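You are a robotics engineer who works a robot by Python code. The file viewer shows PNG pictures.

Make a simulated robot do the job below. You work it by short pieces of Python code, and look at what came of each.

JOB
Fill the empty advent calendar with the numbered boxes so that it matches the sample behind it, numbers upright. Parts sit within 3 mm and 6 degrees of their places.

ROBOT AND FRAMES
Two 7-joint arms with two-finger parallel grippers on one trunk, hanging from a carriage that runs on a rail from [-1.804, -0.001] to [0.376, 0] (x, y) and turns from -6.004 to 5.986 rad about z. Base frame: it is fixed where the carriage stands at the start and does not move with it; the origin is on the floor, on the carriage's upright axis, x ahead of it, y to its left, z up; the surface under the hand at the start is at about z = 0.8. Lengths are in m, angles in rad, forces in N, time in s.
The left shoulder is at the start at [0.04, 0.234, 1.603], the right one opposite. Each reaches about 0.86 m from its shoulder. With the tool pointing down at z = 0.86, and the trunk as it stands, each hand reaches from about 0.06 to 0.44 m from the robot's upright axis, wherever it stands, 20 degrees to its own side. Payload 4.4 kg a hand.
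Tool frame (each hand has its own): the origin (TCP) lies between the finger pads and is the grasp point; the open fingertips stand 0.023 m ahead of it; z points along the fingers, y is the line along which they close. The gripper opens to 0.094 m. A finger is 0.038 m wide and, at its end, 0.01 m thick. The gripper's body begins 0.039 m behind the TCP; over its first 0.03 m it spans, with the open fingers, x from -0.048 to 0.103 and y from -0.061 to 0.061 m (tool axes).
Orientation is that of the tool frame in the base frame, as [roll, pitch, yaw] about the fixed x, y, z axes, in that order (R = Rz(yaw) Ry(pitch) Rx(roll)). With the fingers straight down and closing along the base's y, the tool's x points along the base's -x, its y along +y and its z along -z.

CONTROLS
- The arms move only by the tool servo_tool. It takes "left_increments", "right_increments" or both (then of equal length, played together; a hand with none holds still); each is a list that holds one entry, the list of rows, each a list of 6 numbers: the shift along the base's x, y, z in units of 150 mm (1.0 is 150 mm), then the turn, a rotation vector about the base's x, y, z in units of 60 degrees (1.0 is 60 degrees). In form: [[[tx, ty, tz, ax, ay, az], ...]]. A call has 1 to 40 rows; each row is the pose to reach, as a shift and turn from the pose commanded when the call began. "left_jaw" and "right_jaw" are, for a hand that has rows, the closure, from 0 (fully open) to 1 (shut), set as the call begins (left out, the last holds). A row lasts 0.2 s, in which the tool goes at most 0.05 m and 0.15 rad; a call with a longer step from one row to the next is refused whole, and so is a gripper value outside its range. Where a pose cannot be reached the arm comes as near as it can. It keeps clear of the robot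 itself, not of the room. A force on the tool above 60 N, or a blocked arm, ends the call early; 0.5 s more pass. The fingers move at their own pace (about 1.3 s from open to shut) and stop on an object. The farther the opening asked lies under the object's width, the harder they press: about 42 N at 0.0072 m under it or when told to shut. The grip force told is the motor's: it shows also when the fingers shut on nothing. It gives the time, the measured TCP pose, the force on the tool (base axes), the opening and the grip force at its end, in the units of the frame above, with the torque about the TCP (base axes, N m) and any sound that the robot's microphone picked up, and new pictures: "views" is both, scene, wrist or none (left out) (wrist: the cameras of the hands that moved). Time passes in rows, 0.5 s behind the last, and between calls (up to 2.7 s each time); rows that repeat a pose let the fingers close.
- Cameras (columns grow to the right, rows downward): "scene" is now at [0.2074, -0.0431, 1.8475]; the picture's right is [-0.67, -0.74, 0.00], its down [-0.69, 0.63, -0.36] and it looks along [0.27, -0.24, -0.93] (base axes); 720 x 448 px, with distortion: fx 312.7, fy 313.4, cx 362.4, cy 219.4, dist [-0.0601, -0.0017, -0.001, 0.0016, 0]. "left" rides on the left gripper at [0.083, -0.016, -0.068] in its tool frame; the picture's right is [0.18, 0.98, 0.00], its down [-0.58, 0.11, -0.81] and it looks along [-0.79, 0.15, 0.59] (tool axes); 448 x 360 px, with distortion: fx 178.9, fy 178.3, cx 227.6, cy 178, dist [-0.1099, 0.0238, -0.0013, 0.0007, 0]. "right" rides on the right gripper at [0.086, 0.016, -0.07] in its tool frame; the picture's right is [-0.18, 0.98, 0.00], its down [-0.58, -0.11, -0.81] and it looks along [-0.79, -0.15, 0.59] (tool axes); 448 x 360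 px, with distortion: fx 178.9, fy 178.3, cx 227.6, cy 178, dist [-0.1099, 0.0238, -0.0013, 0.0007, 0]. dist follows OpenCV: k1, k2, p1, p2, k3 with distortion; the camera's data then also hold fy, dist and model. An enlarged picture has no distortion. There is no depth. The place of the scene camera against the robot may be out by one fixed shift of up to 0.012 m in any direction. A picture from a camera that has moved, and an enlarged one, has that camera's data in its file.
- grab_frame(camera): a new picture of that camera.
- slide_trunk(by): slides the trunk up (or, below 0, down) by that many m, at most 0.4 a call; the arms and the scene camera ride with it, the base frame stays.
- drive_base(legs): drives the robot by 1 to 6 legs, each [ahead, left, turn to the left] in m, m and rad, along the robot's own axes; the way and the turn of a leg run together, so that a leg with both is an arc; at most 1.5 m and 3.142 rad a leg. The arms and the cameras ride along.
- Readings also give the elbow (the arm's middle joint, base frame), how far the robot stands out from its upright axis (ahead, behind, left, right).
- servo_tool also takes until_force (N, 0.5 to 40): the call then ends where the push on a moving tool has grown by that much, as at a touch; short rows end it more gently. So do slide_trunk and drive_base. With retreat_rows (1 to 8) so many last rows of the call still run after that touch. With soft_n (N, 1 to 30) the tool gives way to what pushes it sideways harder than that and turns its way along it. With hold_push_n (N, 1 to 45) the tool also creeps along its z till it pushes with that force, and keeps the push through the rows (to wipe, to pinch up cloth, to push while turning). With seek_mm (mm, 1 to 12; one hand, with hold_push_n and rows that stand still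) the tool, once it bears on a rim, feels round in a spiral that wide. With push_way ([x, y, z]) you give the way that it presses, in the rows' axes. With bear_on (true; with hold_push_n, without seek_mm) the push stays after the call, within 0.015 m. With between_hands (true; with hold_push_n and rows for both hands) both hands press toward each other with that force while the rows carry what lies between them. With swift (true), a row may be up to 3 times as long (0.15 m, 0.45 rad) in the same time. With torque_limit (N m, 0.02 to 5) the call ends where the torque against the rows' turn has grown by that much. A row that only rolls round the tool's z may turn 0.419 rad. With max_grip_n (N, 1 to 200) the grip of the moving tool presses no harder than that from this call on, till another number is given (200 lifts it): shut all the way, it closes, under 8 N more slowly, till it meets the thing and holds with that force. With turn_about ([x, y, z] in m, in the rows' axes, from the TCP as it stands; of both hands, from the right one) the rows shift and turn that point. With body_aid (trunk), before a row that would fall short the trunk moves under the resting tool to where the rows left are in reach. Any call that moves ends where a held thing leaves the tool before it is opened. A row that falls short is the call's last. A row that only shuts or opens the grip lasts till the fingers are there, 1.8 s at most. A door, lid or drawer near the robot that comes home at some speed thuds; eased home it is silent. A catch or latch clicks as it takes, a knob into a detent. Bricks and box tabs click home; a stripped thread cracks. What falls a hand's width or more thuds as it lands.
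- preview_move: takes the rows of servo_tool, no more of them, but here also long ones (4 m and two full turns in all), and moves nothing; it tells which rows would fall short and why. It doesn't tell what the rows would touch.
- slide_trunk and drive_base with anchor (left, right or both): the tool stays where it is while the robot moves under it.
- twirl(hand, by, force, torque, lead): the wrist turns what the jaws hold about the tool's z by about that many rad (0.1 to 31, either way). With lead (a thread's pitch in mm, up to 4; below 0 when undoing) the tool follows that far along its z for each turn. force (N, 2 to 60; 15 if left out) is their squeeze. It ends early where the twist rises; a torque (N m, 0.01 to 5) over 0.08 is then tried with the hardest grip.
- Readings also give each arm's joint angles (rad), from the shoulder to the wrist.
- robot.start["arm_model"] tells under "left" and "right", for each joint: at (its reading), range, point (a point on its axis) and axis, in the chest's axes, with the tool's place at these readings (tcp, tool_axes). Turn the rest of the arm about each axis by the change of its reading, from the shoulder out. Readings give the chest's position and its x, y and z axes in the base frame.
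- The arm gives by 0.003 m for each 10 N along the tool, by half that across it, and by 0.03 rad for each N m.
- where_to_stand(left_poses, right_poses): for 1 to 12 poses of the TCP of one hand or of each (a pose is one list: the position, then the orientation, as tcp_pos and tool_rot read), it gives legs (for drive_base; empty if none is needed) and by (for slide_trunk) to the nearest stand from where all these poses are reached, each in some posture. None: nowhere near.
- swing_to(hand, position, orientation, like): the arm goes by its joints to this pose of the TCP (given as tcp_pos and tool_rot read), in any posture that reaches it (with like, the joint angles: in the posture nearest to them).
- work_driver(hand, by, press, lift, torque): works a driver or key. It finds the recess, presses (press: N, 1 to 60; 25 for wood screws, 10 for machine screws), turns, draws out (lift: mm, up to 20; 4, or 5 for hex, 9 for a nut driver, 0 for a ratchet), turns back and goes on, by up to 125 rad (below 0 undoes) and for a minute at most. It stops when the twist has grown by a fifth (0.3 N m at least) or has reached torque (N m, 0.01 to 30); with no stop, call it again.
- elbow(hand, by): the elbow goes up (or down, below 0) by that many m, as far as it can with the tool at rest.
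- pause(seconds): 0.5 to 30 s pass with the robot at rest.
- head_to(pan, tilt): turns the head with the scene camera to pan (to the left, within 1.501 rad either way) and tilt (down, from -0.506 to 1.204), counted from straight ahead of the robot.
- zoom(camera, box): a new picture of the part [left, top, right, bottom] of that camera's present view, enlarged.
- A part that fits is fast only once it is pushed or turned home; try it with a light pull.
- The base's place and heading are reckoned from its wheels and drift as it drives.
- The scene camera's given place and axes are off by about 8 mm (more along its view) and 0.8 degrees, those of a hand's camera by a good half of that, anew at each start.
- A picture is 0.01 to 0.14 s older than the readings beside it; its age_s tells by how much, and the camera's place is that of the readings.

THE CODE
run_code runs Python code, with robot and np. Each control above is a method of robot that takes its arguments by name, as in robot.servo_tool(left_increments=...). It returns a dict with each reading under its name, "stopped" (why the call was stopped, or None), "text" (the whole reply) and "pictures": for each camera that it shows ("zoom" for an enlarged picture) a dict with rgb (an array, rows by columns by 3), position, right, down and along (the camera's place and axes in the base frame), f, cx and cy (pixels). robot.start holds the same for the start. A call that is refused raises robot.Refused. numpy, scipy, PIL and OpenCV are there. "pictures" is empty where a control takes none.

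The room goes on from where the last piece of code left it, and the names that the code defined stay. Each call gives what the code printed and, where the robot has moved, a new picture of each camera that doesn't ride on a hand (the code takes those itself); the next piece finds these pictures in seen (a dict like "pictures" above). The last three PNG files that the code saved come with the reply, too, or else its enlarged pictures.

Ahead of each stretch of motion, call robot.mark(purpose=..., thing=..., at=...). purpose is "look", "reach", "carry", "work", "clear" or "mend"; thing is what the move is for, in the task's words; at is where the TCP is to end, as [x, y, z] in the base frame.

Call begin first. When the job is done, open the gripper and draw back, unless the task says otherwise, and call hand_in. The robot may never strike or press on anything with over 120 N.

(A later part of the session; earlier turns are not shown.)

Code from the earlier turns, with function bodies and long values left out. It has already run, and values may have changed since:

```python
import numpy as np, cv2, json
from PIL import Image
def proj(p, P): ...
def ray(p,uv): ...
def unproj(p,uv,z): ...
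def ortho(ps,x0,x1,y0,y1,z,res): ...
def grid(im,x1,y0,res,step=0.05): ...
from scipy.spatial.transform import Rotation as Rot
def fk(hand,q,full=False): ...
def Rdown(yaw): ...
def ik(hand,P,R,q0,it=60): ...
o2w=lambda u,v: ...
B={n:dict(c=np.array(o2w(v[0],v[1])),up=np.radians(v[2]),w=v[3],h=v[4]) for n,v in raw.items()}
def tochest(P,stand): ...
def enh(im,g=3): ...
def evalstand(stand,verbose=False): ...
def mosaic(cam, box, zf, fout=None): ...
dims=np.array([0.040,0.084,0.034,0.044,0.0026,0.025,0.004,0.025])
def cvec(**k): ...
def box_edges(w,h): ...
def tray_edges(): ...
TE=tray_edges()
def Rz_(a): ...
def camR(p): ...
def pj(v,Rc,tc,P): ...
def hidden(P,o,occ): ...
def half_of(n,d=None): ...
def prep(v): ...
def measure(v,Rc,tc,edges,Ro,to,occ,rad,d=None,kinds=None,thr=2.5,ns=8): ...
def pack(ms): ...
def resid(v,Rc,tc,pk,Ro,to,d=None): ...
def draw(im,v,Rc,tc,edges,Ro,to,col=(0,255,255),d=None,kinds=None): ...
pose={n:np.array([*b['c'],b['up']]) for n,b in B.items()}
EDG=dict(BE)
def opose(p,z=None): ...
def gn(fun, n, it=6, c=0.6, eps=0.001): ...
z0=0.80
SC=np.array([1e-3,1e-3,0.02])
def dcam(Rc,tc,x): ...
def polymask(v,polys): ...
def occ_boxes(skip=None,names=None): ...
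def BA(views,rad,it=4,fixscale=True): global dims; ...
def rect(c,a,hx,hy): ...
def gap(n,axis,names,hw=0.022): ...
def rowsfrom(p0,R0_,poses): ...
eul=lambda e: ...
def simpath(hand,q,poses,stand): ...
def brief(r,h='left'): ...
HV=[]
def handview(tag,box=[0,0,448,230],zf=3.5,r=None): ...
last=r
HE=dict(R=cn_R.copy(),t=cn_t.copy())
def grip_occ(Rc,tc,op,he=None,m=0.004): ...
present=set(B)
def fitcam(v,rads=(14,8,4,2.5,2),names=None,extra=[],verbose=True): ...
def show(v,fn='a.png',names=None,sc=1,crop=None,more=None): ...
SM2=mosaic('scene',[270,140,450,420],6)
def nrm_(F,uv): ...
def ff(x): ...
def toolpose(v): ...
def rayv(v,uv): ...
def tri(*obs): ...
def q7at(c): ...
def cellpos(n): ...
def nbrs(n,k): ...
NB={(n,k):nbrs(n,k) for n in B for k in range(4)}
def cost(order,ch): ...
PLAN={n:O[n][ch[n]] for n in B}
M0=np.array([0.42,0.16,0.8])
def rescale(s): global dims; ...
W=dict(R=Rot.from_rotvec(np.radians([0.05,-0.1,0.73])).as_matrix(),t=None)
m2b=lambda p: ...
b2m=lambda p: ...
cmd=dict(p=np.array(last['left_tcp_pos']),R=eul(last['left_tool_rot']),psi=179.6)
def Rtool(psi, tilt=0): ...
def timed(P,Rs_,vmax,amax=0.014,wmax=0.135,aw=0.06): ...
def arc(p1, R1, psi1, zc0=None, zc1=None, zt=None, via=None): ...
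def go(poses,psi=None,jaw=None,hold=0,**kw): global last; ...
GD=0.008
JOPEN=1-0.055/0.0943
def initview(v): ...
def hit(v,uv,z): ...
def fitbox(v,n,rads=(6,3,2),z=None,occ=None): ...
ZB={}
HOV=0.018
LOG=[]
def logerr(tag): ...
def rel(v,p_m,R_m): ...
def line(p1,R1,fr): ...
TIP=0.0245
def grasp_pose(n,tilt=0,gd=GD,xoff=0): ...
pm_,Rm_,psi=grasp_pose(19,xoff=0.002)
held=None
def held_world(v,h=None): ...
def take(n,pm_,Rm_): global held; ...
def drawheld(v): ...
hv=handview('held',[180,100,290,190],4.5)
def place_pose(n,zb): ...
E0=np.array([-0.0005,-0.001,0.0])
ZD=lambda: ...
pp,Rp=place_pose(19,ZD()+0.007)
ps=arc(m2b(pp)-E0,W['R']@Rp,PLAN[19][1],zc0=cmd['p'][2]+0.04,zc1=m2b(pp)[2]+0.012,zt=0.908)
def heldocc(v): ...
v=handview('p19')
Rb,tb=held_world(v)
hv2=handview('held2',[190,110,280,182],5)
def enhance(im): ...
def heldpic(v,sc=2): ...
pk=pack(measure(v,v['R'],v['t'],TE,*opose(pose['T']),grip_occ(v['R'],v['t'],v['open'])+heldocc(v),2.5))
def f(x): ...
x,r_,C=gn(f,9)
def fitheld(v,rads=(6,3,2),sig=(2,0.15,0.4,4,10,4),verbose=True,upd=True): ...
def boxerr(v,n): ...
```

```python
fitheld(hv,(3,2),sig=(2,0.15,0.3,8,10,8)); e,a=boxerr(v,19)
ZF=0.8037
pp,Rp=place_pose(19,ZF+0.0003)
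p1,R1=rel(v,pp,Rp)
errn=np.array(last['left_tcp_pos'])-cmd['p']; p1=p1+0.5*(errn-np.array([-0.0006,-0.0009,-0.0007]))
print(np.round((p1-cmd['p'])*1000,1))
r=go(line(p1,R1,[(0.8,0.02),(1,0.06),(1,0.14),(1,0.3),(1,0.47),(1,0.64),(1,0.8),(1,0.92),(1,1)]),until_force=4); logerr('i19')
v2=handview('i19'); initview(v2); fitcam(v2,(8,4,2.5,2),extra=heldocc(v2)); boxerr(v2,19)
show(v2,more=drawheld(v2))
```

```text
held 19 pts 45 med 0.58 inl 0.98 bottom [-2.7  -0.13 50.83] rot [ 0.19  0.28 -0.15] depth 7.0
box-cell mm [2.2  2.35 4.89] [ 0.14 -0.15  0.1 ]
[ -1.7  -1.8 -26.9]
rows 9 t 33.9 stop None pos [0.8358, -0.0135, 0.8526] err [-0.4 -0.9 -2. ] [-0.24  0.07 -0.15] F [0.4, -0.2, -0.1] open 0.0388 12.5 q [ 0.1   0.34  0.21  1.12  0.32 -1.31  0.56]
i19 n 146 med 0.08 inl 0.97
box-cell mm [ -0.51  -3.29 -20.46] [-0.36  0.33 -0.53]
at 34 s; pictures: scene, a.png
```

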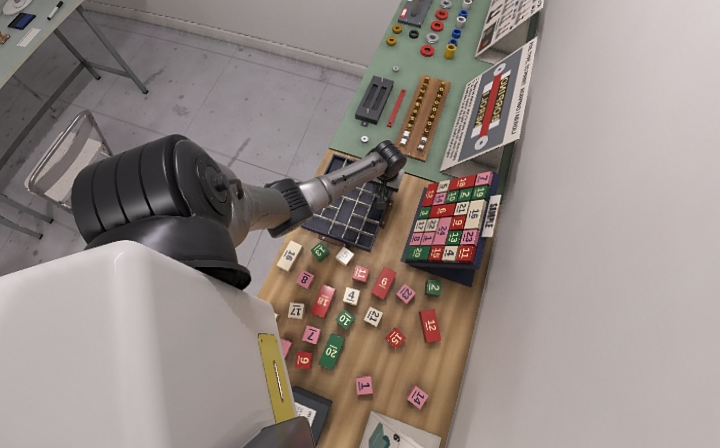

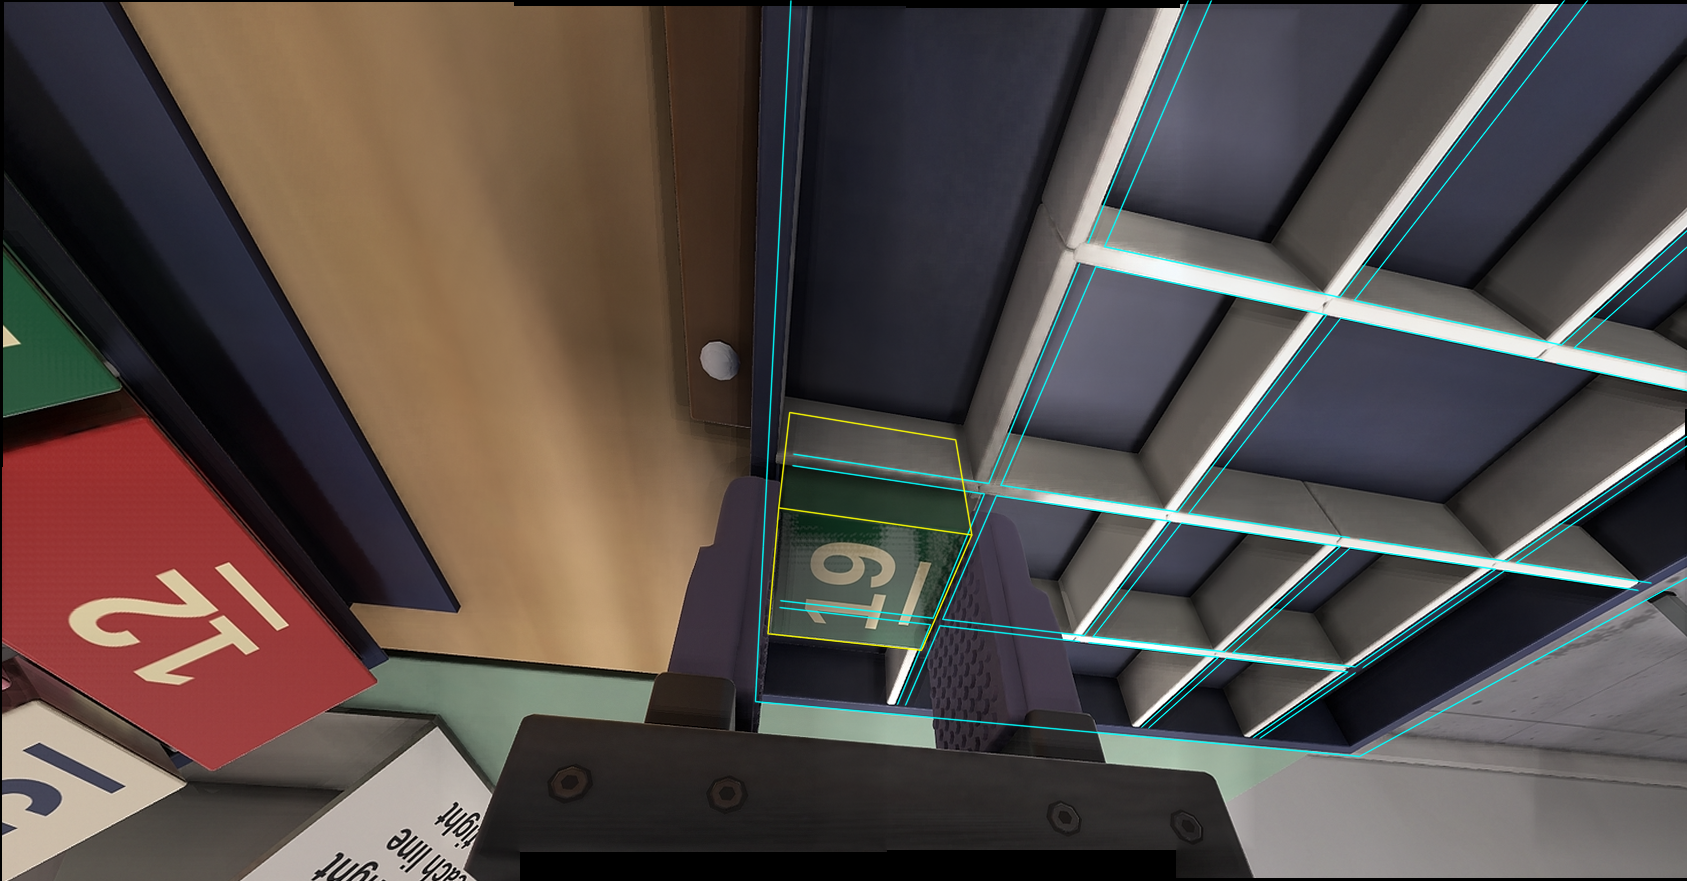

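```python
def fitcam1(v,rads,names,extra):
    for rad in rads:
        go_=(grip_occ(v['R'],v['t'],v['open']) if v['cam']=='left' else [])+extra
        obs=[]
        for n in names:
            o=opose(pose[n],ZB.get(n,z0))
            pk=pack(measure(v,v['R'],v['t'],EDG[n],*o,occ_boxes(n,present)+go_,rad,kinds=('top','div','rim') if (rad>5 or n in ZB) else None))
            if pk is not None: obs.append((o,pk))
        R00,t00=v['R0'],v['t0']
        def f(x):
            Rc,tc=dcam(v['R'],v['t'],x)
            return np.concatenate([resid(v,Rc,tc,pk,*o) for o,pk in obs]), np.r_[(tc-t00)*1000/3,Rot.from_matrix(Rc@R00.T).as_rotvec()*1000/4]*v.get('pw',1)*(3 if rad>5 else 1)
        x,r,C=gn(f,6,it=5,c=max(0.5,rad/5)); v['R'],v['t']=dcam(v['R'],v['t'],x)
    return r,C
def occ_boxes(skip=None,names=None):
    return [(Rz_(pose[n][2]),np.array([pose[n][0],pose[n][1],ZB.get(n,z0)+dims[2]/2]),half_of(n)) for n in (names if names is not None else B) if n!=skip]
def fitcam(v,skip=(),extra=[],starts=None,verbose=True):
    names=[n for n in present if n not in skip]+['T']; v['R0'],v['t0']=v['R'].copy(),v['t'].copy(); best=None
    for d in (starts or [(0,0,0),(2.5,0,0),(-2.5,0,0),(0,2.5,0),(0,-2.5,0),(0,0,2.5),(0,0,-2.5)]):
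        v['R'],v['t']=v['R0'].copy(),v['t0']+np.array(d)*1e-3
        try: r,C=fitcam1(v,(12,7,4,2.5,2),names,extra)
        except Exception as ex: continue
        sc=np.exp(-(r/0.6)**2).sum()
        if best is None or sc>best[0]: best=(sc,v['R'].copy(),v['t'].copy(),r,C)
    _,v['R'],v['t'],r,C=best; v['nfit']=len(r); v['sd']=np.sqrt(np.diag(C))*0.6
    if verbose: print(v.get('tag'),'n',len(r),'med',round(float(np.median(np.abs(r))),2),'inl',round(float((np.abs(r)<1).mean()),2),'shift',np.round((v['t']-v['t0'])*1000,1),'sd',np.round(v['sd'][:3],2))
def show(v,fn='a.png',names=None,sc=1,crop=None,more=None):
    im=v['rgb'].copy()
    for n in (list(present)+['T'] if names is None else names): draw(im,v,v['R'],v['t'],EDG[n],*opose(pose[n],ZB.get(n,z0)),kinds=('top',) if n in ZB else None)
    if more: more(im)
    if crop: im=im[crop[1]:crop[3],crop[0]:crop[2]]
    Image.fromarray(cv2.resize(im,None,fx=sc,fy=sc,interpolation=cv2.INTER_AREA) if sc!=1 else im).save(fn)
initview(v2); fitcam(v2,extra=heldocc(v2)); boxerr(v2,19); HV.append(v2)
def fitW(verbose=True):
    TP=[toolpose(u) for u in HV]
    def f(x):
        R=Rot.from_rotvec(x[3:6]*1e-3).as_matrix()@W['R']; t=W['t']+x[:3]*1e-3
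        return np.zeros(0),np.concatenate([np.r_[(t+R@(tt-M0)-u['tcp'])*1000/0.8,Rot.from_matrix(R@Rt@u['Rt'].T).as_rotvec()*1000/5] for u,(Rt,tt) in zip(HV,TP)])
    x,_,_=gn(f,6,it=2); W['R']=Rot.from_rotvec(x[3:6]*1e-3).as_matrix()@W['R']; W['t']=W['t']+x[:3]*1e-3
    if verbose:
        for u,(Rt,tt) in zip(HV,TP): print(u['tag'],np.round((m2b(tt)-u['tcp'])*1000,2),np.round(np.degrees(Rot.from_matrix(W['R']@Rt@u['Rt'].T).as_rotvec()),2))
fitW()
def finger_clear(n,pm_,psi,op=0.055):
    R=Rz_(np.radians(psi))[:2,:2]; best=(1,None)
    for m in present:
        if m==n or m in ZB: continue
        c=rect(pose[m][:2],pose[m][2],*half_of(m)[:2]); pts=np.concatenate([np.linspace(c[i],c[(i+1)%4],80) for i in range(4)]); l=np.abs((pts-pm_[:2])@R)
        d=np.hypot(np.maximum(l[:,0]-0.0195,0),np.maximum(l[:,1]-op/2-0.011,0)).min()
        if d<best[0]: best=(d,m)
    return best
def release_to(n,tilt=0,xoff=0,gd=GD,via=None,zt=None):
    global held,pm_,Rm_,psi
    if held is not None:
        m=held['n']; pose[m]=np.r_[cellpos(m),pose['T'][2]]; ZB[m]=ZF; held=None; PEND.append(m)
    pm_,Rm_,psi=grasp_pose(n,tilt,gd,xoff); d,m=finger_clear(n,pm_,psi); print('finger clearance',round(d*1000,1),m); assert d>0.003
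    robot.mark(purpose='clear',thing='box %d'%PEND[-1],at=(cmd['p']+[0,0,0.03]).tolist())
    r=go([(cmd['p'],cmd['R'])],jaw=JOPEN); assert r['left_opening']>0.05
    robot.mark(purpose='reach',thing='box %d'%n,at=m2b(pm_).tolist())
    ph=m2b(pm_+[0,0,HOV])-E0
    ps=arc(ph,W['R']@Rm_,psi,zc0=max(0.868,cmd['p'][2]+0.016),zc1=ph[2]+0.004,zt=zt or 0.888,via=via)
    r=go(ps,psi); logerr('h%d'%n); return r
PEND=[]; E0=np.array([-0.0005,-0.0008,-0.0005])
r=release_to(4)
v=handview('h4'); initview(v); fitcam(v,skip=(4,)); p,nn,inl=fitbox(v,4); print(np.round((p-pose[4])/SC,2),nn,inl)
Rt,tt=toolpose(v); print('tool-target mm',np.round((tt-pm_)*1000,2),np.round(np.degrees(Rot.from_matrix(Rt@Rm_.T).as_rotvec()),2))
show(v,sc=0.6)
```

```text
i19 n 198 med 0.1 inl 0.99 shift [1.5 1.9 1.7] sd [0.08 0.06 0.08]
box-cell mm [ -0.17   0.42 -20.93] [-0.07  0.25 -0.35]
stand_hi [-0.16 -0.67  0.18] [-0.05  0.16 -0.15]
stand_lo [-0.4  -0.37  0.16] [ 0.01  0.21 -0.17]
h19 [ 0.54 -0.06  0.85] [ 0.02  0.11 -0.01]
t19 [ 0.09 -0.49 -1.73] [-0.03  0.19 -0.03]
c19 [-0.59  1.1  -0.77] [ 0.05  0.08 -0.11]
p19 [ 0.2  -0.25 -0.04] [ 0.05  0.27 -0.14]
i19 [0.33 0.72 1.36] [ 0.13  0.2  -0.06]
finger clearance 10.4 18
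rows 1 t 34.7 stop None pos [0.8359, -0.0138, 0.8527] err [-0.3 -1.2 -1.9] [-0.24  0.07 -0.15] F [1.5, -0.3, -0.7] open 0.0549 0.0 q [ 0.1   0.34  0.21  1.12  0.32 -1.31  0.56]
{'left_mean force': [-0.28, -0.22, 0.2], 'right_mean force': [0.02, -0.1, 0.1]}
rows 13 t 37.8 stop None pos [0.4889, -0.0339, 0.8657] err [-0.3  0.3 -0.9] [ 0.13 -0.11 -0.22] F [0.5, 0.0, 0.2] open 0.0549 0.0 q [-0.51 -0.09 -0.03  1.84 -0.1  -1.34  1.  ]
h4 n 272 med 0.31 inl 0.91 shift [ 0.3  0.1 -0. ] sd [0.05 0.05 0.04]
[-0.01 -0.06  0.03] 34 1.0
tool-target mm [ 0.3   0.77 17.17] [-0.02  0.11 -0.39]
at 38 s; pictures: scene, a.png
```

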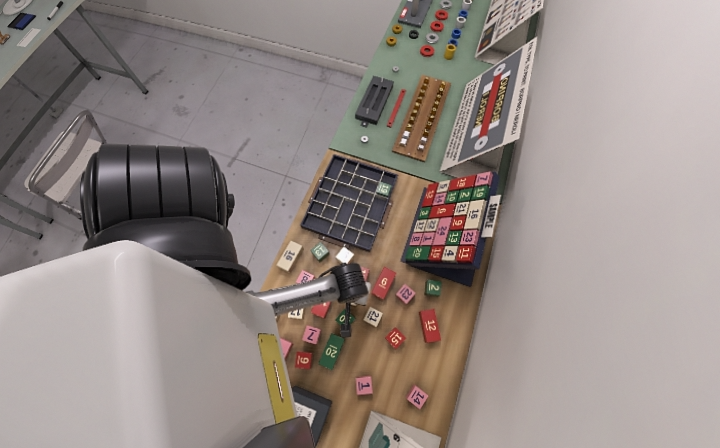

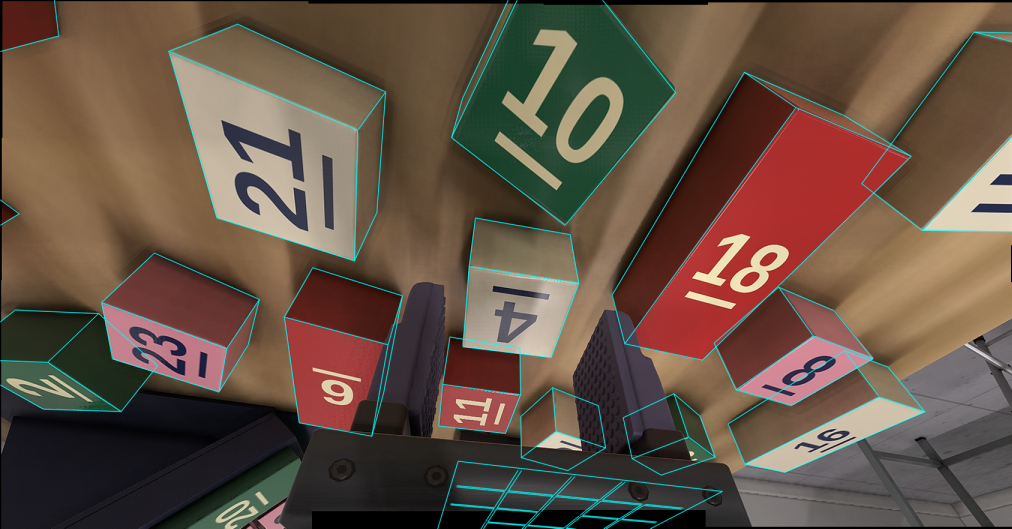

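```python
SCN=dict(R=SM2['R'].copy(),t=SM2['t'].copy())
def placed_err(n):
    R=Rz_(pose['T'][2])[:2,:2]; e=(pose[n][:2]-cellpos(n))*1000; return np.round(e,2),round(float(np.degrees(pose[n][2]-pose['T'][2])),2)
def scene_check(names=None,fn=None):
    s=mosaic('scene',[292,146,412,260],6); s['R'],s['t']=SCN['R'].copy(),SCN['t'].copy(); s['tag']='scene'; s['pw']=2
    fitcam(s,skip=PEND,starts=[(0,0,0)],verbose=False)
    for n in list(names if names is not None else PEND):
        p=pose[n].copy(); ok=True
        for rad in (5,3,2):
            pk=pack(measure(s,s['R'],s['t'],EDG[n],*opose(p,ZF),[],rad,kinds=('top',)))
            if pk is None: ok=False; break
            x,r,C=gn(lambda x:(resid(s,s['R'],s['t'],pk,*opose(p+x*SC,ZF)),x*0.2),3,c=max(0.6,rad/4)); p=p+x*SC
        good=ok and (np.abs(r)<0.8).sum()>=20
        if good:
            pose[n]=p
            if n in PEND: PEND.remove(n)
            print('placed',n,placed_err(n),'pts',int((np.abs(r)<0.8).sum()))
        else: print('placed',n,'not seen well')
    if fn: show(s,fn,names=list(ZB))
    return s
def look_pick(n,fn='a.png'):
    global v
    v=handview('h%d'%n); initview(v); fitcam(v,skip=[n]+PEND); p,nn,inl=fitbox(v,n); d=(p-pose[n])/SC
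    Rt,tt=toolpose(v); print('box',n,'moved',np.round(d,2),nn,round(inl,2),'tool-target',np.round((tt-pm_)*1000,2))
    if fn: show(v,fn,sc=0.55)
    ok=nn>=18 and inl>0.75 and np.abs(d).max()<2 and v['sd'][:3].max()<0.5
    if ok: pose[n]=p; HV.append(v)
    return ok
def grip(n,tilt=0,xoff=0,gd=GD):
    global pm_,Rm_,psi,hv,vc
    pm_,Rm_,psi=grasp_pose(n,tilt,gd,xoff); p1,R1=rel(v,pm_,Rm_)
    r=go(line(p1,R1,[(0.7,0.25),(1,0.5),(1,0.78),(1,1)]),psi,until_force=5)
    assert r['stopped'] is None
    r=go([(cmd['p'],cmd['R'])],jaw=1,max_grip_n=15); logerr('c%d'%n)
    assert 0.036<r['left_opening']<0.0415
    vc=handview('c%d'%n); initview(vc); fitcam(vc,skip=[n]+PEND,extra=occ_boxes(None,[n]))
    Rt,tt=toolpose(vc); print('tool-target',np.round((tt-pm_)*1000,2),np.round(np.degrees(Rot.from_matrix(Rt@Rm_.T).as_rotvec()),2))
    take(n,pm_,Rm_); t=Rt.T@(np.array([*pose[n][:2],z0])-tt); t[1]=-0.0001; held['t']=t
    hv=handview('held',[175,85,290,200] if B[n]['w']*B[n]['h']==2 else [180,100,290,190],4.5)
    h,inl=fitheld(hv,(5,3,2),sig=(1,0.15,0.3,6,8,6)); print('expected bottom',np.round(t*1000,2)); assert inl>0.7
def is_drop(n): return bool(NB[n,PLAN[n][2]]&set(ZB))
def hover_z(n):
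    c=cellpos(n); near=[m for m in ZB if np.all(np.abs((cellpos(m)-c)@Rz_(pose['T'][2])[:2,:2])<half_of(m)[:2]+half_of(n)[:2]+0.008)]
    return (ZF+dims[2]+0.004) if near else ZD()+0.006
def carry(n,via=None,fn='b.png'):
    global v
    pp,Rp=place_pose(n,hover_z(n)); pe,_=place_pose(n,ZF+(0.0095 if is_drop(n) else 0))
    robot.mark(purpose='carry',thing='box %d'%n,at=m2b(pe).tolist())
    zc=m2b(place_pose(n,ZF+dims[2]+0.008)[0])[2]
    ps=arc(m2b(pp)-E0,W['R']@Rp,PLAN[n][1],zc0=cmd['p'][2]+0.04,zc1=zc,zt=zc+0.012,via=via)
    r=go(ps,PLAN[n][1],hold=1); logerr('p%d'%n); assert r['stopped'] is None and 0.036<r['left_opening']<0.0415
    v=handview('p%d'%n); initview(v); fitcam(v,skip=PEND,extra=heldocc(v))
    h,inl=fitheld(v,(4,2.5,2),sig=(0.7,0.1,0.2,3,6,3),upd=False)
    e,a=boxerr(v,n); HV.append(v)
    if fn: show(v,fn,more=drawheld(v),sc=0.7)
    return np.abs(h['t']-held['t']).max()<0.0012 and inl>0.6 and v['sd'][:3].max()<0.35 and np.abs(e[:2]).max()<5
pose[4]=p; HV.append(v)
s=scene_check(fn='c.png')
grip(4); print(carry(4))
```

```text
placed 19 not seen well
rows 4 t 38.9 stop None pos [0.4885, -0.0349, 0.8492] err [-0.4  0.2 -0.2] [ 0.17  0.06 -0.13] F [-0.2, 1.1, -0.4] open 0.0549 0.1 q [-0.49 -0.1  -0.03  1.78 -0.1  -1.29  1.01]
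rows 1 t 40.8 stop None pos [0.4884, -0.035, 0.8491] err [-0.5  0.1 -0.3] [ 0.17  0.06 -0.13] F [-1.1, -0.2, -0.8] open 0.0387 11.9 q [-0.49 -0.1  -0.03  1.78 -0.1  -1.29  1.01]
{'left_mean force': [-0.15, 0.13, -0.14], 'right_mean force': [-0.19, -0.01, 0.02]}
c4 n 220 med 0.29 inl 0.89 shift [ 0.4 -0.3 -0.3] sd [0.04 0.04 0.04]
tool-target [-0.04 -0.77  0.28] [0.   0.15 0.05]
held 4 pts 46 med 0.21 inl 1.0 bottom [-0.37 -0.08 50.08] rot [-0.01 -0.1  -0.02] depth 7.8
expected bottom [-0.23 -0.1  50.14]
rows 19 t 44.9 stop None pos [0.6593, 0.0308, 0.8789] err [-2.3 -1.5 -1.6] [-0.08  0.01  0.08] F [-0.4, 1.4, -0.1] open 0.0387 12.4 q [-0.34  0.67 -0.29  1.75  0.51 -1.21 -0.3 ]
p4 n 472 med 0.3 inl 0.95 shift [2.4 1.2 0.8] sd [0.03 0.03 0.03]
held 4 pts 45 med 0.28 inl 0.89 bottom [-0.3  -0.08 50.06] rot [-0.02 -0.12 -0.02] depth 7.8
box-cell mm [0.67 1.19 5.13] [ 0.28 -0.1  -0.  ]
True
at 45 s; pictures: scene, c.png, b.png
```

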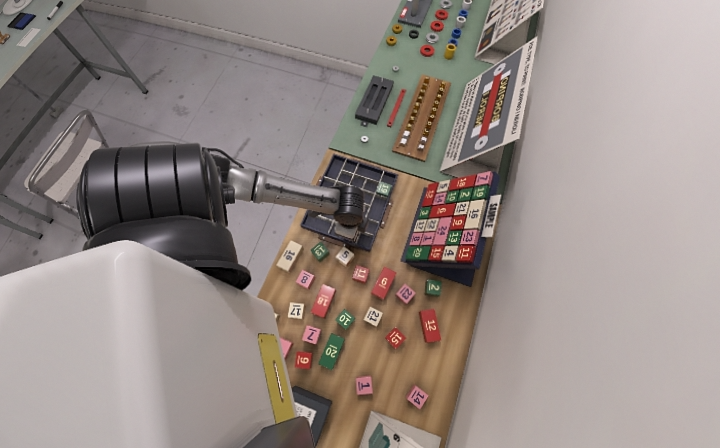

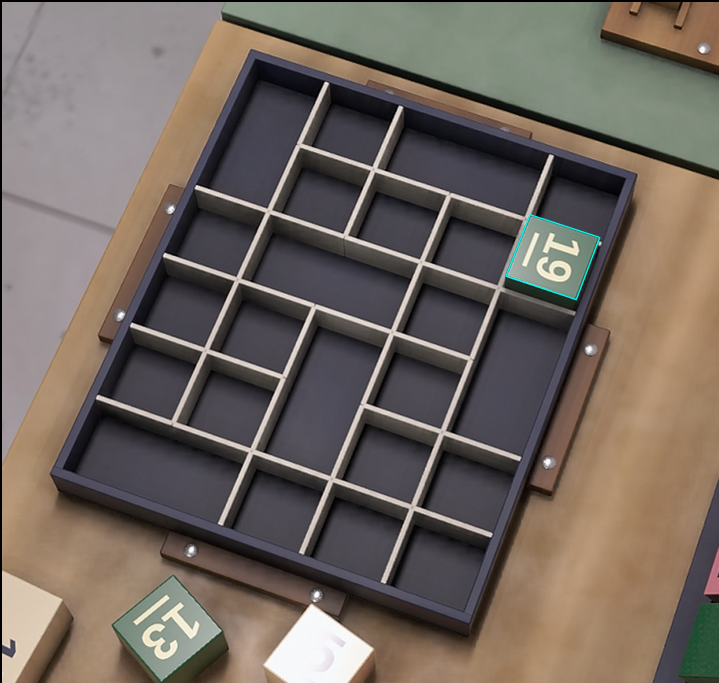

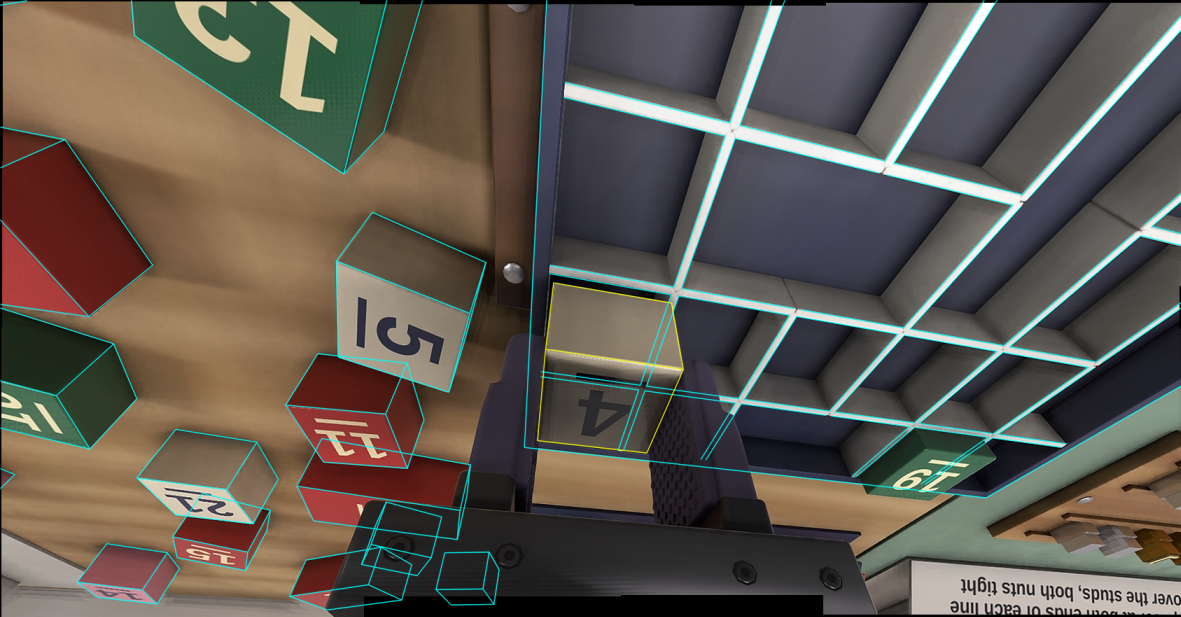

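```python
LD={l[0]:l for l in LOG}
HV2=[]
for u in HV:
    if u['tag'] in LD and u['tag'] not in('h19',):
        l=LD[u['tag']]; u['rd']=u['tcp'].copy(); u['tcp']=l[1].copy(); u['Rt']=Rot.from_rotvec(-l[4]).as_matrix()@u['Rt']; HV2.append(u)
HVold=HV; HV=HV2
def handview(tag,box=[0,0,448,230],zf=3.5,r=None):
    v=mosaic('left',box,zf); v['tag']=tag
    v['tcp']=cmd['p'].copy(); v['Rt']=cmd['R'].copy(); v['open']=last['left_opening']; v['rd']=np.array(last['left_tcp_pos'])
    return v
fitW(); E0=np.zeros(3)
present.add(19)
def release_to(n,tilt=0,xoff=0,gd=GD,via=None,zt=None):
    global held,pm_,Rm_,psi
    if held is not None:
        m=held['n']; pose[m]=np.r_[cellpos(m),pose['T'][2]]; ZB[m]=ZF; held=None; PEND.append(m); present.add(m)
    pm_,Rm_,psi=grasp_pose(n,tilt,gd,xoff); d,m=finger_clear(n,pm_,psi); print('finger clearance',round(d*1000,1),m); assert d>0.003
    robot.mark(purpose='clear',thing='box %d'%PEND[-1],at=(cmd['p']+[0,0,0.03]).tolist())
    r=go([(cmd['p'],cmd['R'])],jaw=JOPEN); assert r['left_opening']>0.05
    robot.mark(purpose='reach',thing='box %d'%n,at=m2b(pm_).tolist())
    ph=m2b(pm_+[0,0,HOV])
    ps=arc(ph,W['R']@Rm_,psi,zc0=max(0.868,cmd['p'][2]+0.016),zc1=ph[2]+0.004,zt=zt or 0.888,via=via)
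    r=go(ps,psi); logerr('h%d'%n); assert r['stopped'] is None; return r
def tipdepth():
    # how far the lowest fingertip corner reaches below the held box's top
    P=np.array([[sx*0.019,0,TIP] for sx in (1,-1)]); return dims[2]-((P-held['t'])@held['R'])[:,2].min()
def insert(n):
    global v2
    zb=ZF+(tipdepth()+0.0018 if is_drop(n) else max(0.0002,z0+dims[5]+0.0012-(ZF+dims[2]-tipdepth())))
    pp,Rp=place_pose(n,zb); p1,R1=rel(v,pp,Rp); dz=cmd['p'][2]-p1[2]
    k=int(np.ceil((dz-0.002)/0.0048)); fr=[(1,0.002/dz)]+[(1,(0.002+(dz-0.002)*(i+1)/k)/dz) for i in range(k)]
    print('insert',n,'drop' if is_drop(n) else 'seat',round((zb-ZF)*1000,1),np.round((p1-cmd['p'])*1000,1))
    r=go(line(p1,R1,fr),until_force=4); logerr('i%d'%n)
    if r['stopped'] is not None: cmd['p'][:2]=p1[:2]; cmd['R']=R1
    v2=handview('i%d'%n); initview(v2); fitcam(v2,skip=PEND,extra=heldocc(v2),starts=[(0,0,0),(0,0,1.5),(0,0,-1.5)]); e,a=boxerr(v2,n)
    h,inl=fitheld(v2,(4,2.5,2),sig=(0.7,0.1,0.2,3,6,3),upd=False)
    ok=r['stopped'] is None and np.abs(e[:2]).max()<1.6 and abs(e[2]-(zb-ZD())*1000)<1.5 and abs(r['left_force'][2])<5
    if not ok: show(v2,'a.png',more=drawheld(v2))
    return ok
def scene_check(names=None,fn=None):
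    s=mosaic('scene',[292,146,412,260],6); s['R'],s['t']=SCN['R'].copy(),SCN['t'].copy(); s['tag']='scene'; s['pw']=2
    fitcam(s,skip=PEND,starts=[(0,0,0)],verbose=False)
    for n in list(names if names is not None else PEND):
        p=pose[n].copy(); ok=True
        for rad in (5,3,2.5):
            pk=pack(measure(s,s['R'],s['t'],EDG[n],*opose(p,ZF),[],rad,kinds=('top',),thr=1.5))
            if pk is None: ok=False; break
            x,r,C=gn(lambda x:(resid(s,s['R'],s['t'],pk,*opose(p+x*SC,ZF)),x*0.2),3,c=1.2); p=p+x*SC
        if ok and (np.abs(r)<1.3).sum()>=20:
            pose[n]=p
            if n in PEND: PEND.remove(n)
            print('placed',n,placed_err(n),'pts',int((np.abs(r)<1.3).sum()),'med',round(float(np.median(np.abs(r))),2))
        else: print('placed',n,'not seen well',np.round(r,1) if ok else '')
    if fn: show(s,fn,names=list(ZB))
    return s
assert insert(4)
release_to(9); print(look_pick(9)); s=scene_check(fn='c.png')
```

```text
c19 [-0.66 -0.3   0.06] [ 0.23  0.15 -0.24]
p19 [ 0.35  0.06 -0.34] [-0.13 -0.04  0.2 ]
i19 [0.11 0.06 0.77] [-0.2   0.21 -0.15]
h4 [-0.   -0.1  -0.26] [-0.1   0.05 -0.33]
p4 [ 0.2   0.28 -0.22] [ 0.2  -0.16  0.06]
insert 4 seat 0.2 [ -0.5  -1.  -26.7]
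rows 7 t 46.2 stop stopped in row 4 (left hand): the force on the tool changed by as much as was asked; the commanded pose now lies on the row's line, as far along as the tool got pos [0.6611, 0.0297, 0.8732] err [ 0.  -1.6 19.4] [ 0.27 -0.15  0.25] F [-0.4, -0.7, 0.8] open 0.0387 12.1 q [-0.33  0.66 -0.3   1.73  0.51 -1.2  -0.3 ]
{'stopped in row 4 (left hand)': "the force on the tool changed by as much as was asked; the commanded pose now lies on the row's line, as far along as the tool got"}
i4 n 439 med 0.31 inl 0.96 shift [ 0.6 -0.2  2.1] sd [0.03 0.03 0.03]
box-cell mm [ 1.03  0.4  -0.56] [ 0.28 -0.09  0.04]
held 4 pts 48 med 0.92 inl 0.96 bottom [ 0.08 -0.1  50.08] rot [ 0.   -0.11 -0.04] depth 7.8
Traceback (most recent call last):
  File "code38", line 57, in <module>
    assert insert(4)
           ~~~~~~^^^
AssertionError
at 46 s; pictures: scene, a.png
```

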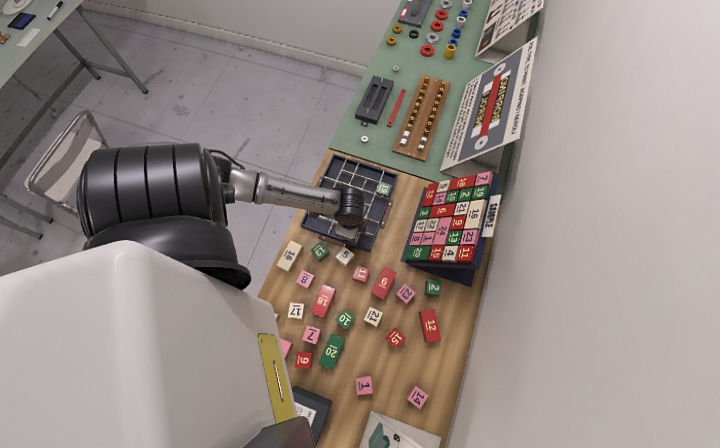

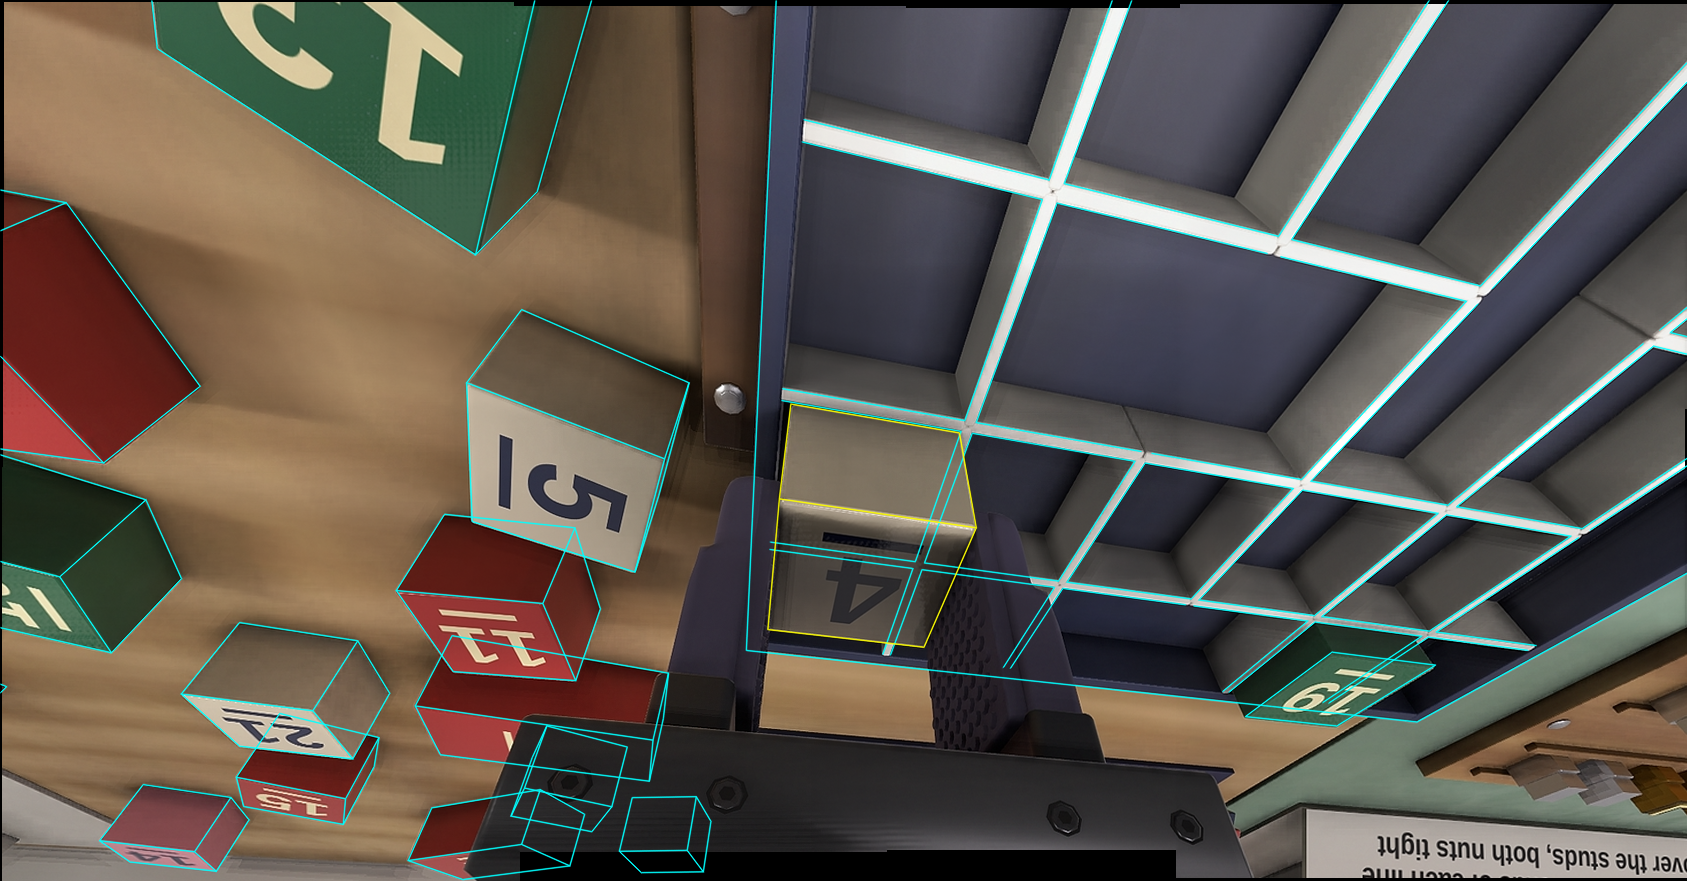

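```python
INS=[]
def zrel(n): return ZF+(tipdepth()+0.0018 if is_drop(n) else max(0.0002,z0+dims[5]+0.0012-(ZF+dims[2]-tipdepth())))
def insert(n,vv=None,retry=False):
    global v2
    vv=vv or v; zb=zrel(n); Rb,tb=held_world(vv); a=np.degrees(Rot.from_matrix(Rb@Rz_(pose['T'][2]).T).as_rotvec())
    d=np.r_[cellpos(n),zb]-tb; R1=cmd['R']
    lim=0.35 if B[n]['w']*B[n]['h']==2 else 0.7
    if np.abs(a[:2]).max()>1.2:
        p1,R1=rel(vv,*place_pose(n,zb))
    else:
        p1=cmd['p']+W['R']@d
        if abs(a[2])>lim: R1=Rz_(-np.radians(a[2]))@R1
    dz=cmd['p'][2]-p1[2]; k=int(np.ceil((dz-0.002)/0.0048))
    if retry: k=int(np.ceil(dz/0.0048)); fr=[(0.6,-0.0015/dz),(1,-0.001/dz)]+[(1,(i+1)/k) for i in range(k)]
    else: fr=[(1,0.002/dz)]+[(1,(0.002+(dz-0.002)*(i+1)/k)/dz) for i in range(k)]
    print('insert',n,'drop' if is_drop(n) else 'seat',round((zb-ZF)*1000,1),np.round((p1-cmd['p'])*1000,1))
    r=go(line(p1,R1,fr),until_force=4); logerr('i%d'%n)
    if r['stopped'] is not None: cmd['p'][:2]=p1[:2]; cmd['R']=R1
    v2=handview('i%d'%n); initview(v2); fitcam(v2,skip=PEND,extra=heldocc(v2),starts=[(0,0,0),(0,0,1.5),(0,0,-1.5)]); e,a2=boxerr(v2,n)
    if r['stopped'] is not None: cmd['p'][2]=m2b(toolpose(v2)[1])[2]
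    INS.append((n,-d[:2]*1000,e[:2],r['stopped'] is None))
    h,inl=fitheld(v2,(4,2.5,2),sig=(0.7,0.1,0.2,3,6,3),upd=False)
    ok=r['stopped'] is None and np.abs(e[:2]).max()<1.6 and abs(e[2]-(zb-ZD())*1000)<1.5 and abs(r['left_force'][2])<5
    if not ok: show(v2,'a.png',more=drawheld(v2))
    return ok
cmd['p'][2]=m2b(toolpose(v2)[1])[2]
robot.mark(purpose='carry',thing='box 4',at=m2b(place_pose(4,ZF)[0]).tolist())
assert insert(4,v2,retry=True)
release_to(9); print(look_pick(9)); s=scene_check(fn='c.png')
```

```text
insert 4 seat 0.2 [ -1.   -0.4 -21.1]
rows 7 t 48.4 stop stopped in row 7 (left hand): the force on the tool changed by as much as was asked; the commanded pose now lies on the row's line, as far along as the tool got pos [0.6604, 0.0304, 0.8526] err [ 0.3 -0.5 -1. ] [ 0.27 -0.15  0.25] F [-0.2, 0.3, 0.1] open 0.0387 12.1 q [-0.31  0.64 -0.32  1.66  0.5  -1.16 -0.32]
{'stopped in row 7 (left hand)': "the force on the tool changed by as much as was asked; the commanded pose now lies on the row's line, as far along as the tool got"}
i4 n 309 med 0.26 inl 0.92 shift [ 1.  -0.3  2.1] sd [0.03 0.03 0.03]
box-cell mm [  0.34  -0.25 -21.09] [ 0.21 -0.06  0.03]
held 4 pts 35 med 0.45 inl 0.97 bottom [-0.12 -0.07 50.07] rot [-0.01 -0.22 -0.02] depth 7.8
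Traceback (most recent call last):
  File "code39", line 29, in <module>
    assert insert(4,v2,retry=True)
           ~~~~~~^^^^^^^^^^^^^^^^^
AssertionError
at 48 s; pictures: scene, a.png
```

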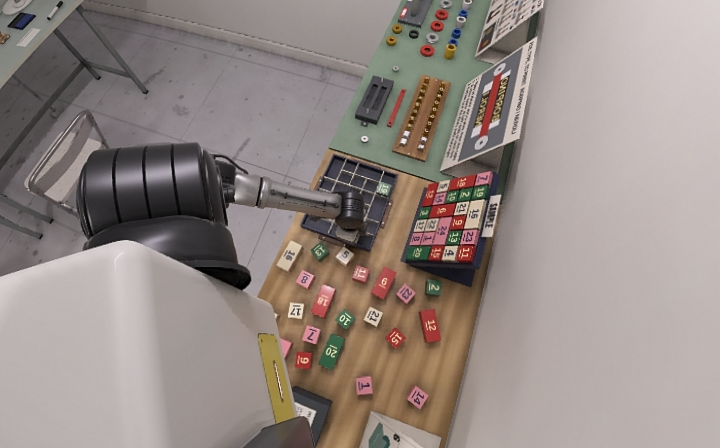

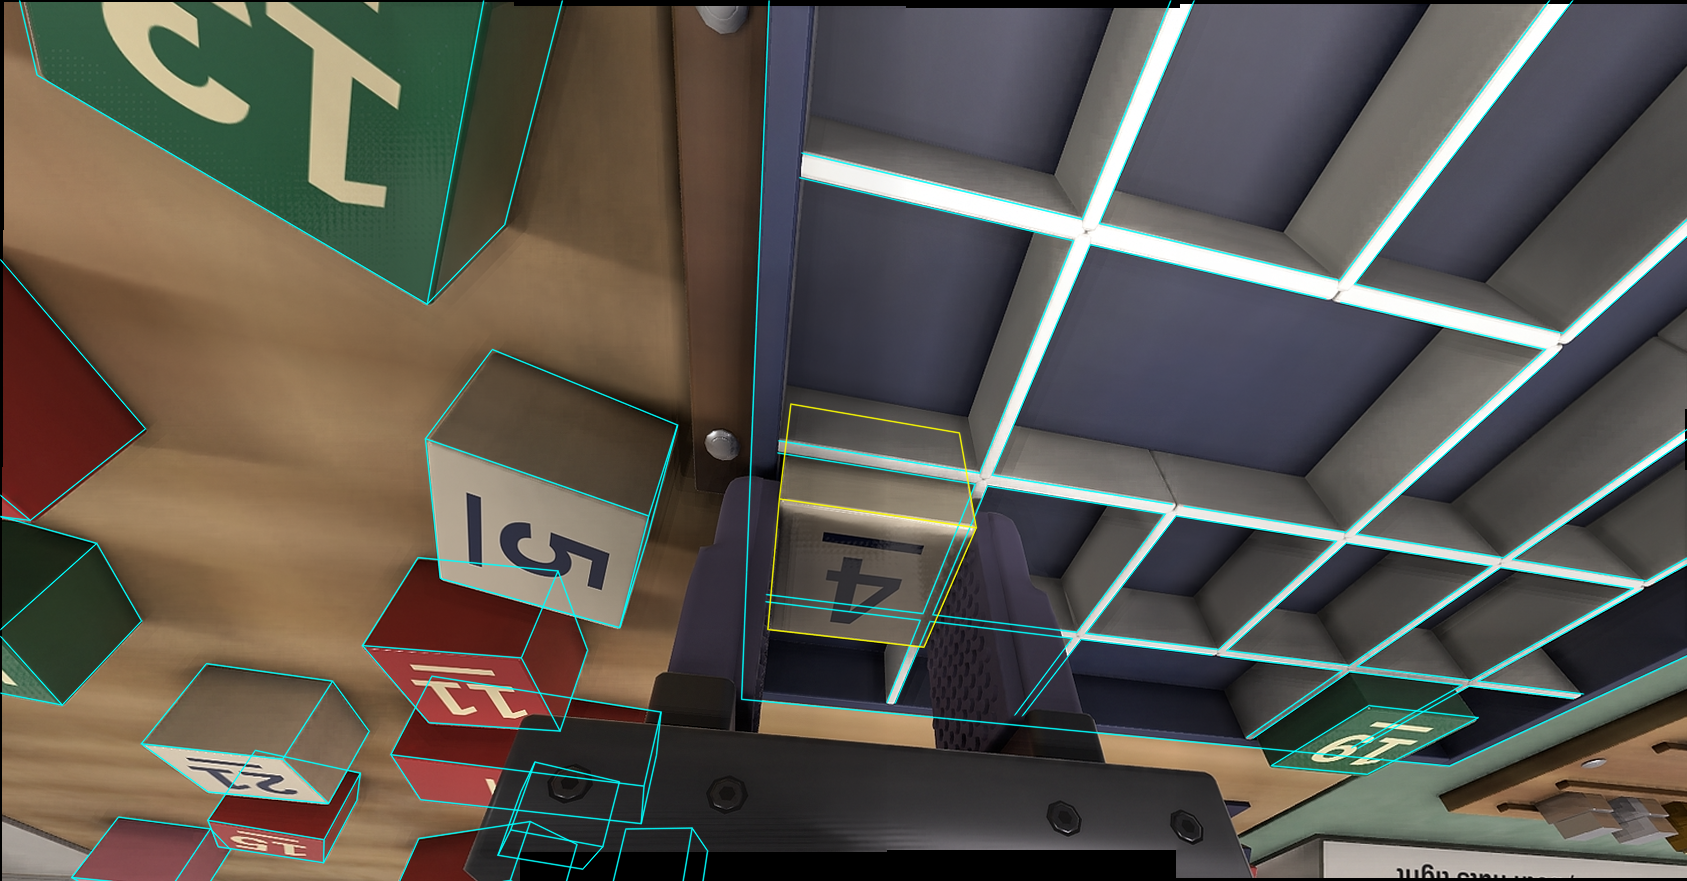

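```python
ZF=0.8040; ZB[19]=ZF
import inspect
def zrel(n): return ZF+(tipdepth()+0.0018 if is_drop(n) else max(0.0007,z0+dims[5]+0.0012-(ZF+dims[2]-tipdepth())))
_ins=insert
def insert2(n,vv=None,retry=False):
    ok=_ins(n,vv,retry)
    if not ok:
        Rb,tb=held_world(v2); e=tb-np.r_[cellpos(n),zrel(n)]
        ok=np.abs(e[:2]).max()<0.0016 and abs(e[2])<0.0015 and abs(last['left_force'][2])<6
    return ok
release_to(9); print(look_pick(9)); s=scene_check(fn='c.png')
```

```text
finger clearance 6.1 7
rows 1 t 49.2 stop None pos [0.6604, 0.0304, 0.8526] err [ 0.3 -0.5 -1.5] [ 0.27 -0.15  0.25] F [-0.3, -0.2, 0.2] open 0.0548 0.1 q [-0.31  0.64 -0.32  1.65  0.5  -1.16 -0.32]
{'left_mean force': [0.08, -0.11, 0.06], 'right_mean force': [0.02, -0.19, 0.05]}
rows 13 t 52.2 stop None pos [0.284, 0.0243, 0.8667] err [-2.1 -0.3 -0. ] [ 0.09 -0.03 -0.04] F [-0.7, -0.2, 0.6] open 0.0548 0.1 q [-0.74  0.13 -0.63  1.84 -0.36 -1.18  0.31]
h9 n 313 med 0.35 inl 0.87 shift [-1.3  1.2 -0.8] sd [0.06 0.08 0.06]
box 9 moved [-0.3  -0.29  0.15] 45 1.0 tool-target [-1.45  1.03 17.24]
True
placed 19 (array([-0.43, -0.55]), 0.21) pts 22 med 0.35
placed 4 (array([0.69, 1.91]), 0.35) pts 24 med 0.08
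at 52 s; pictures: scene, a.png, c.png
```

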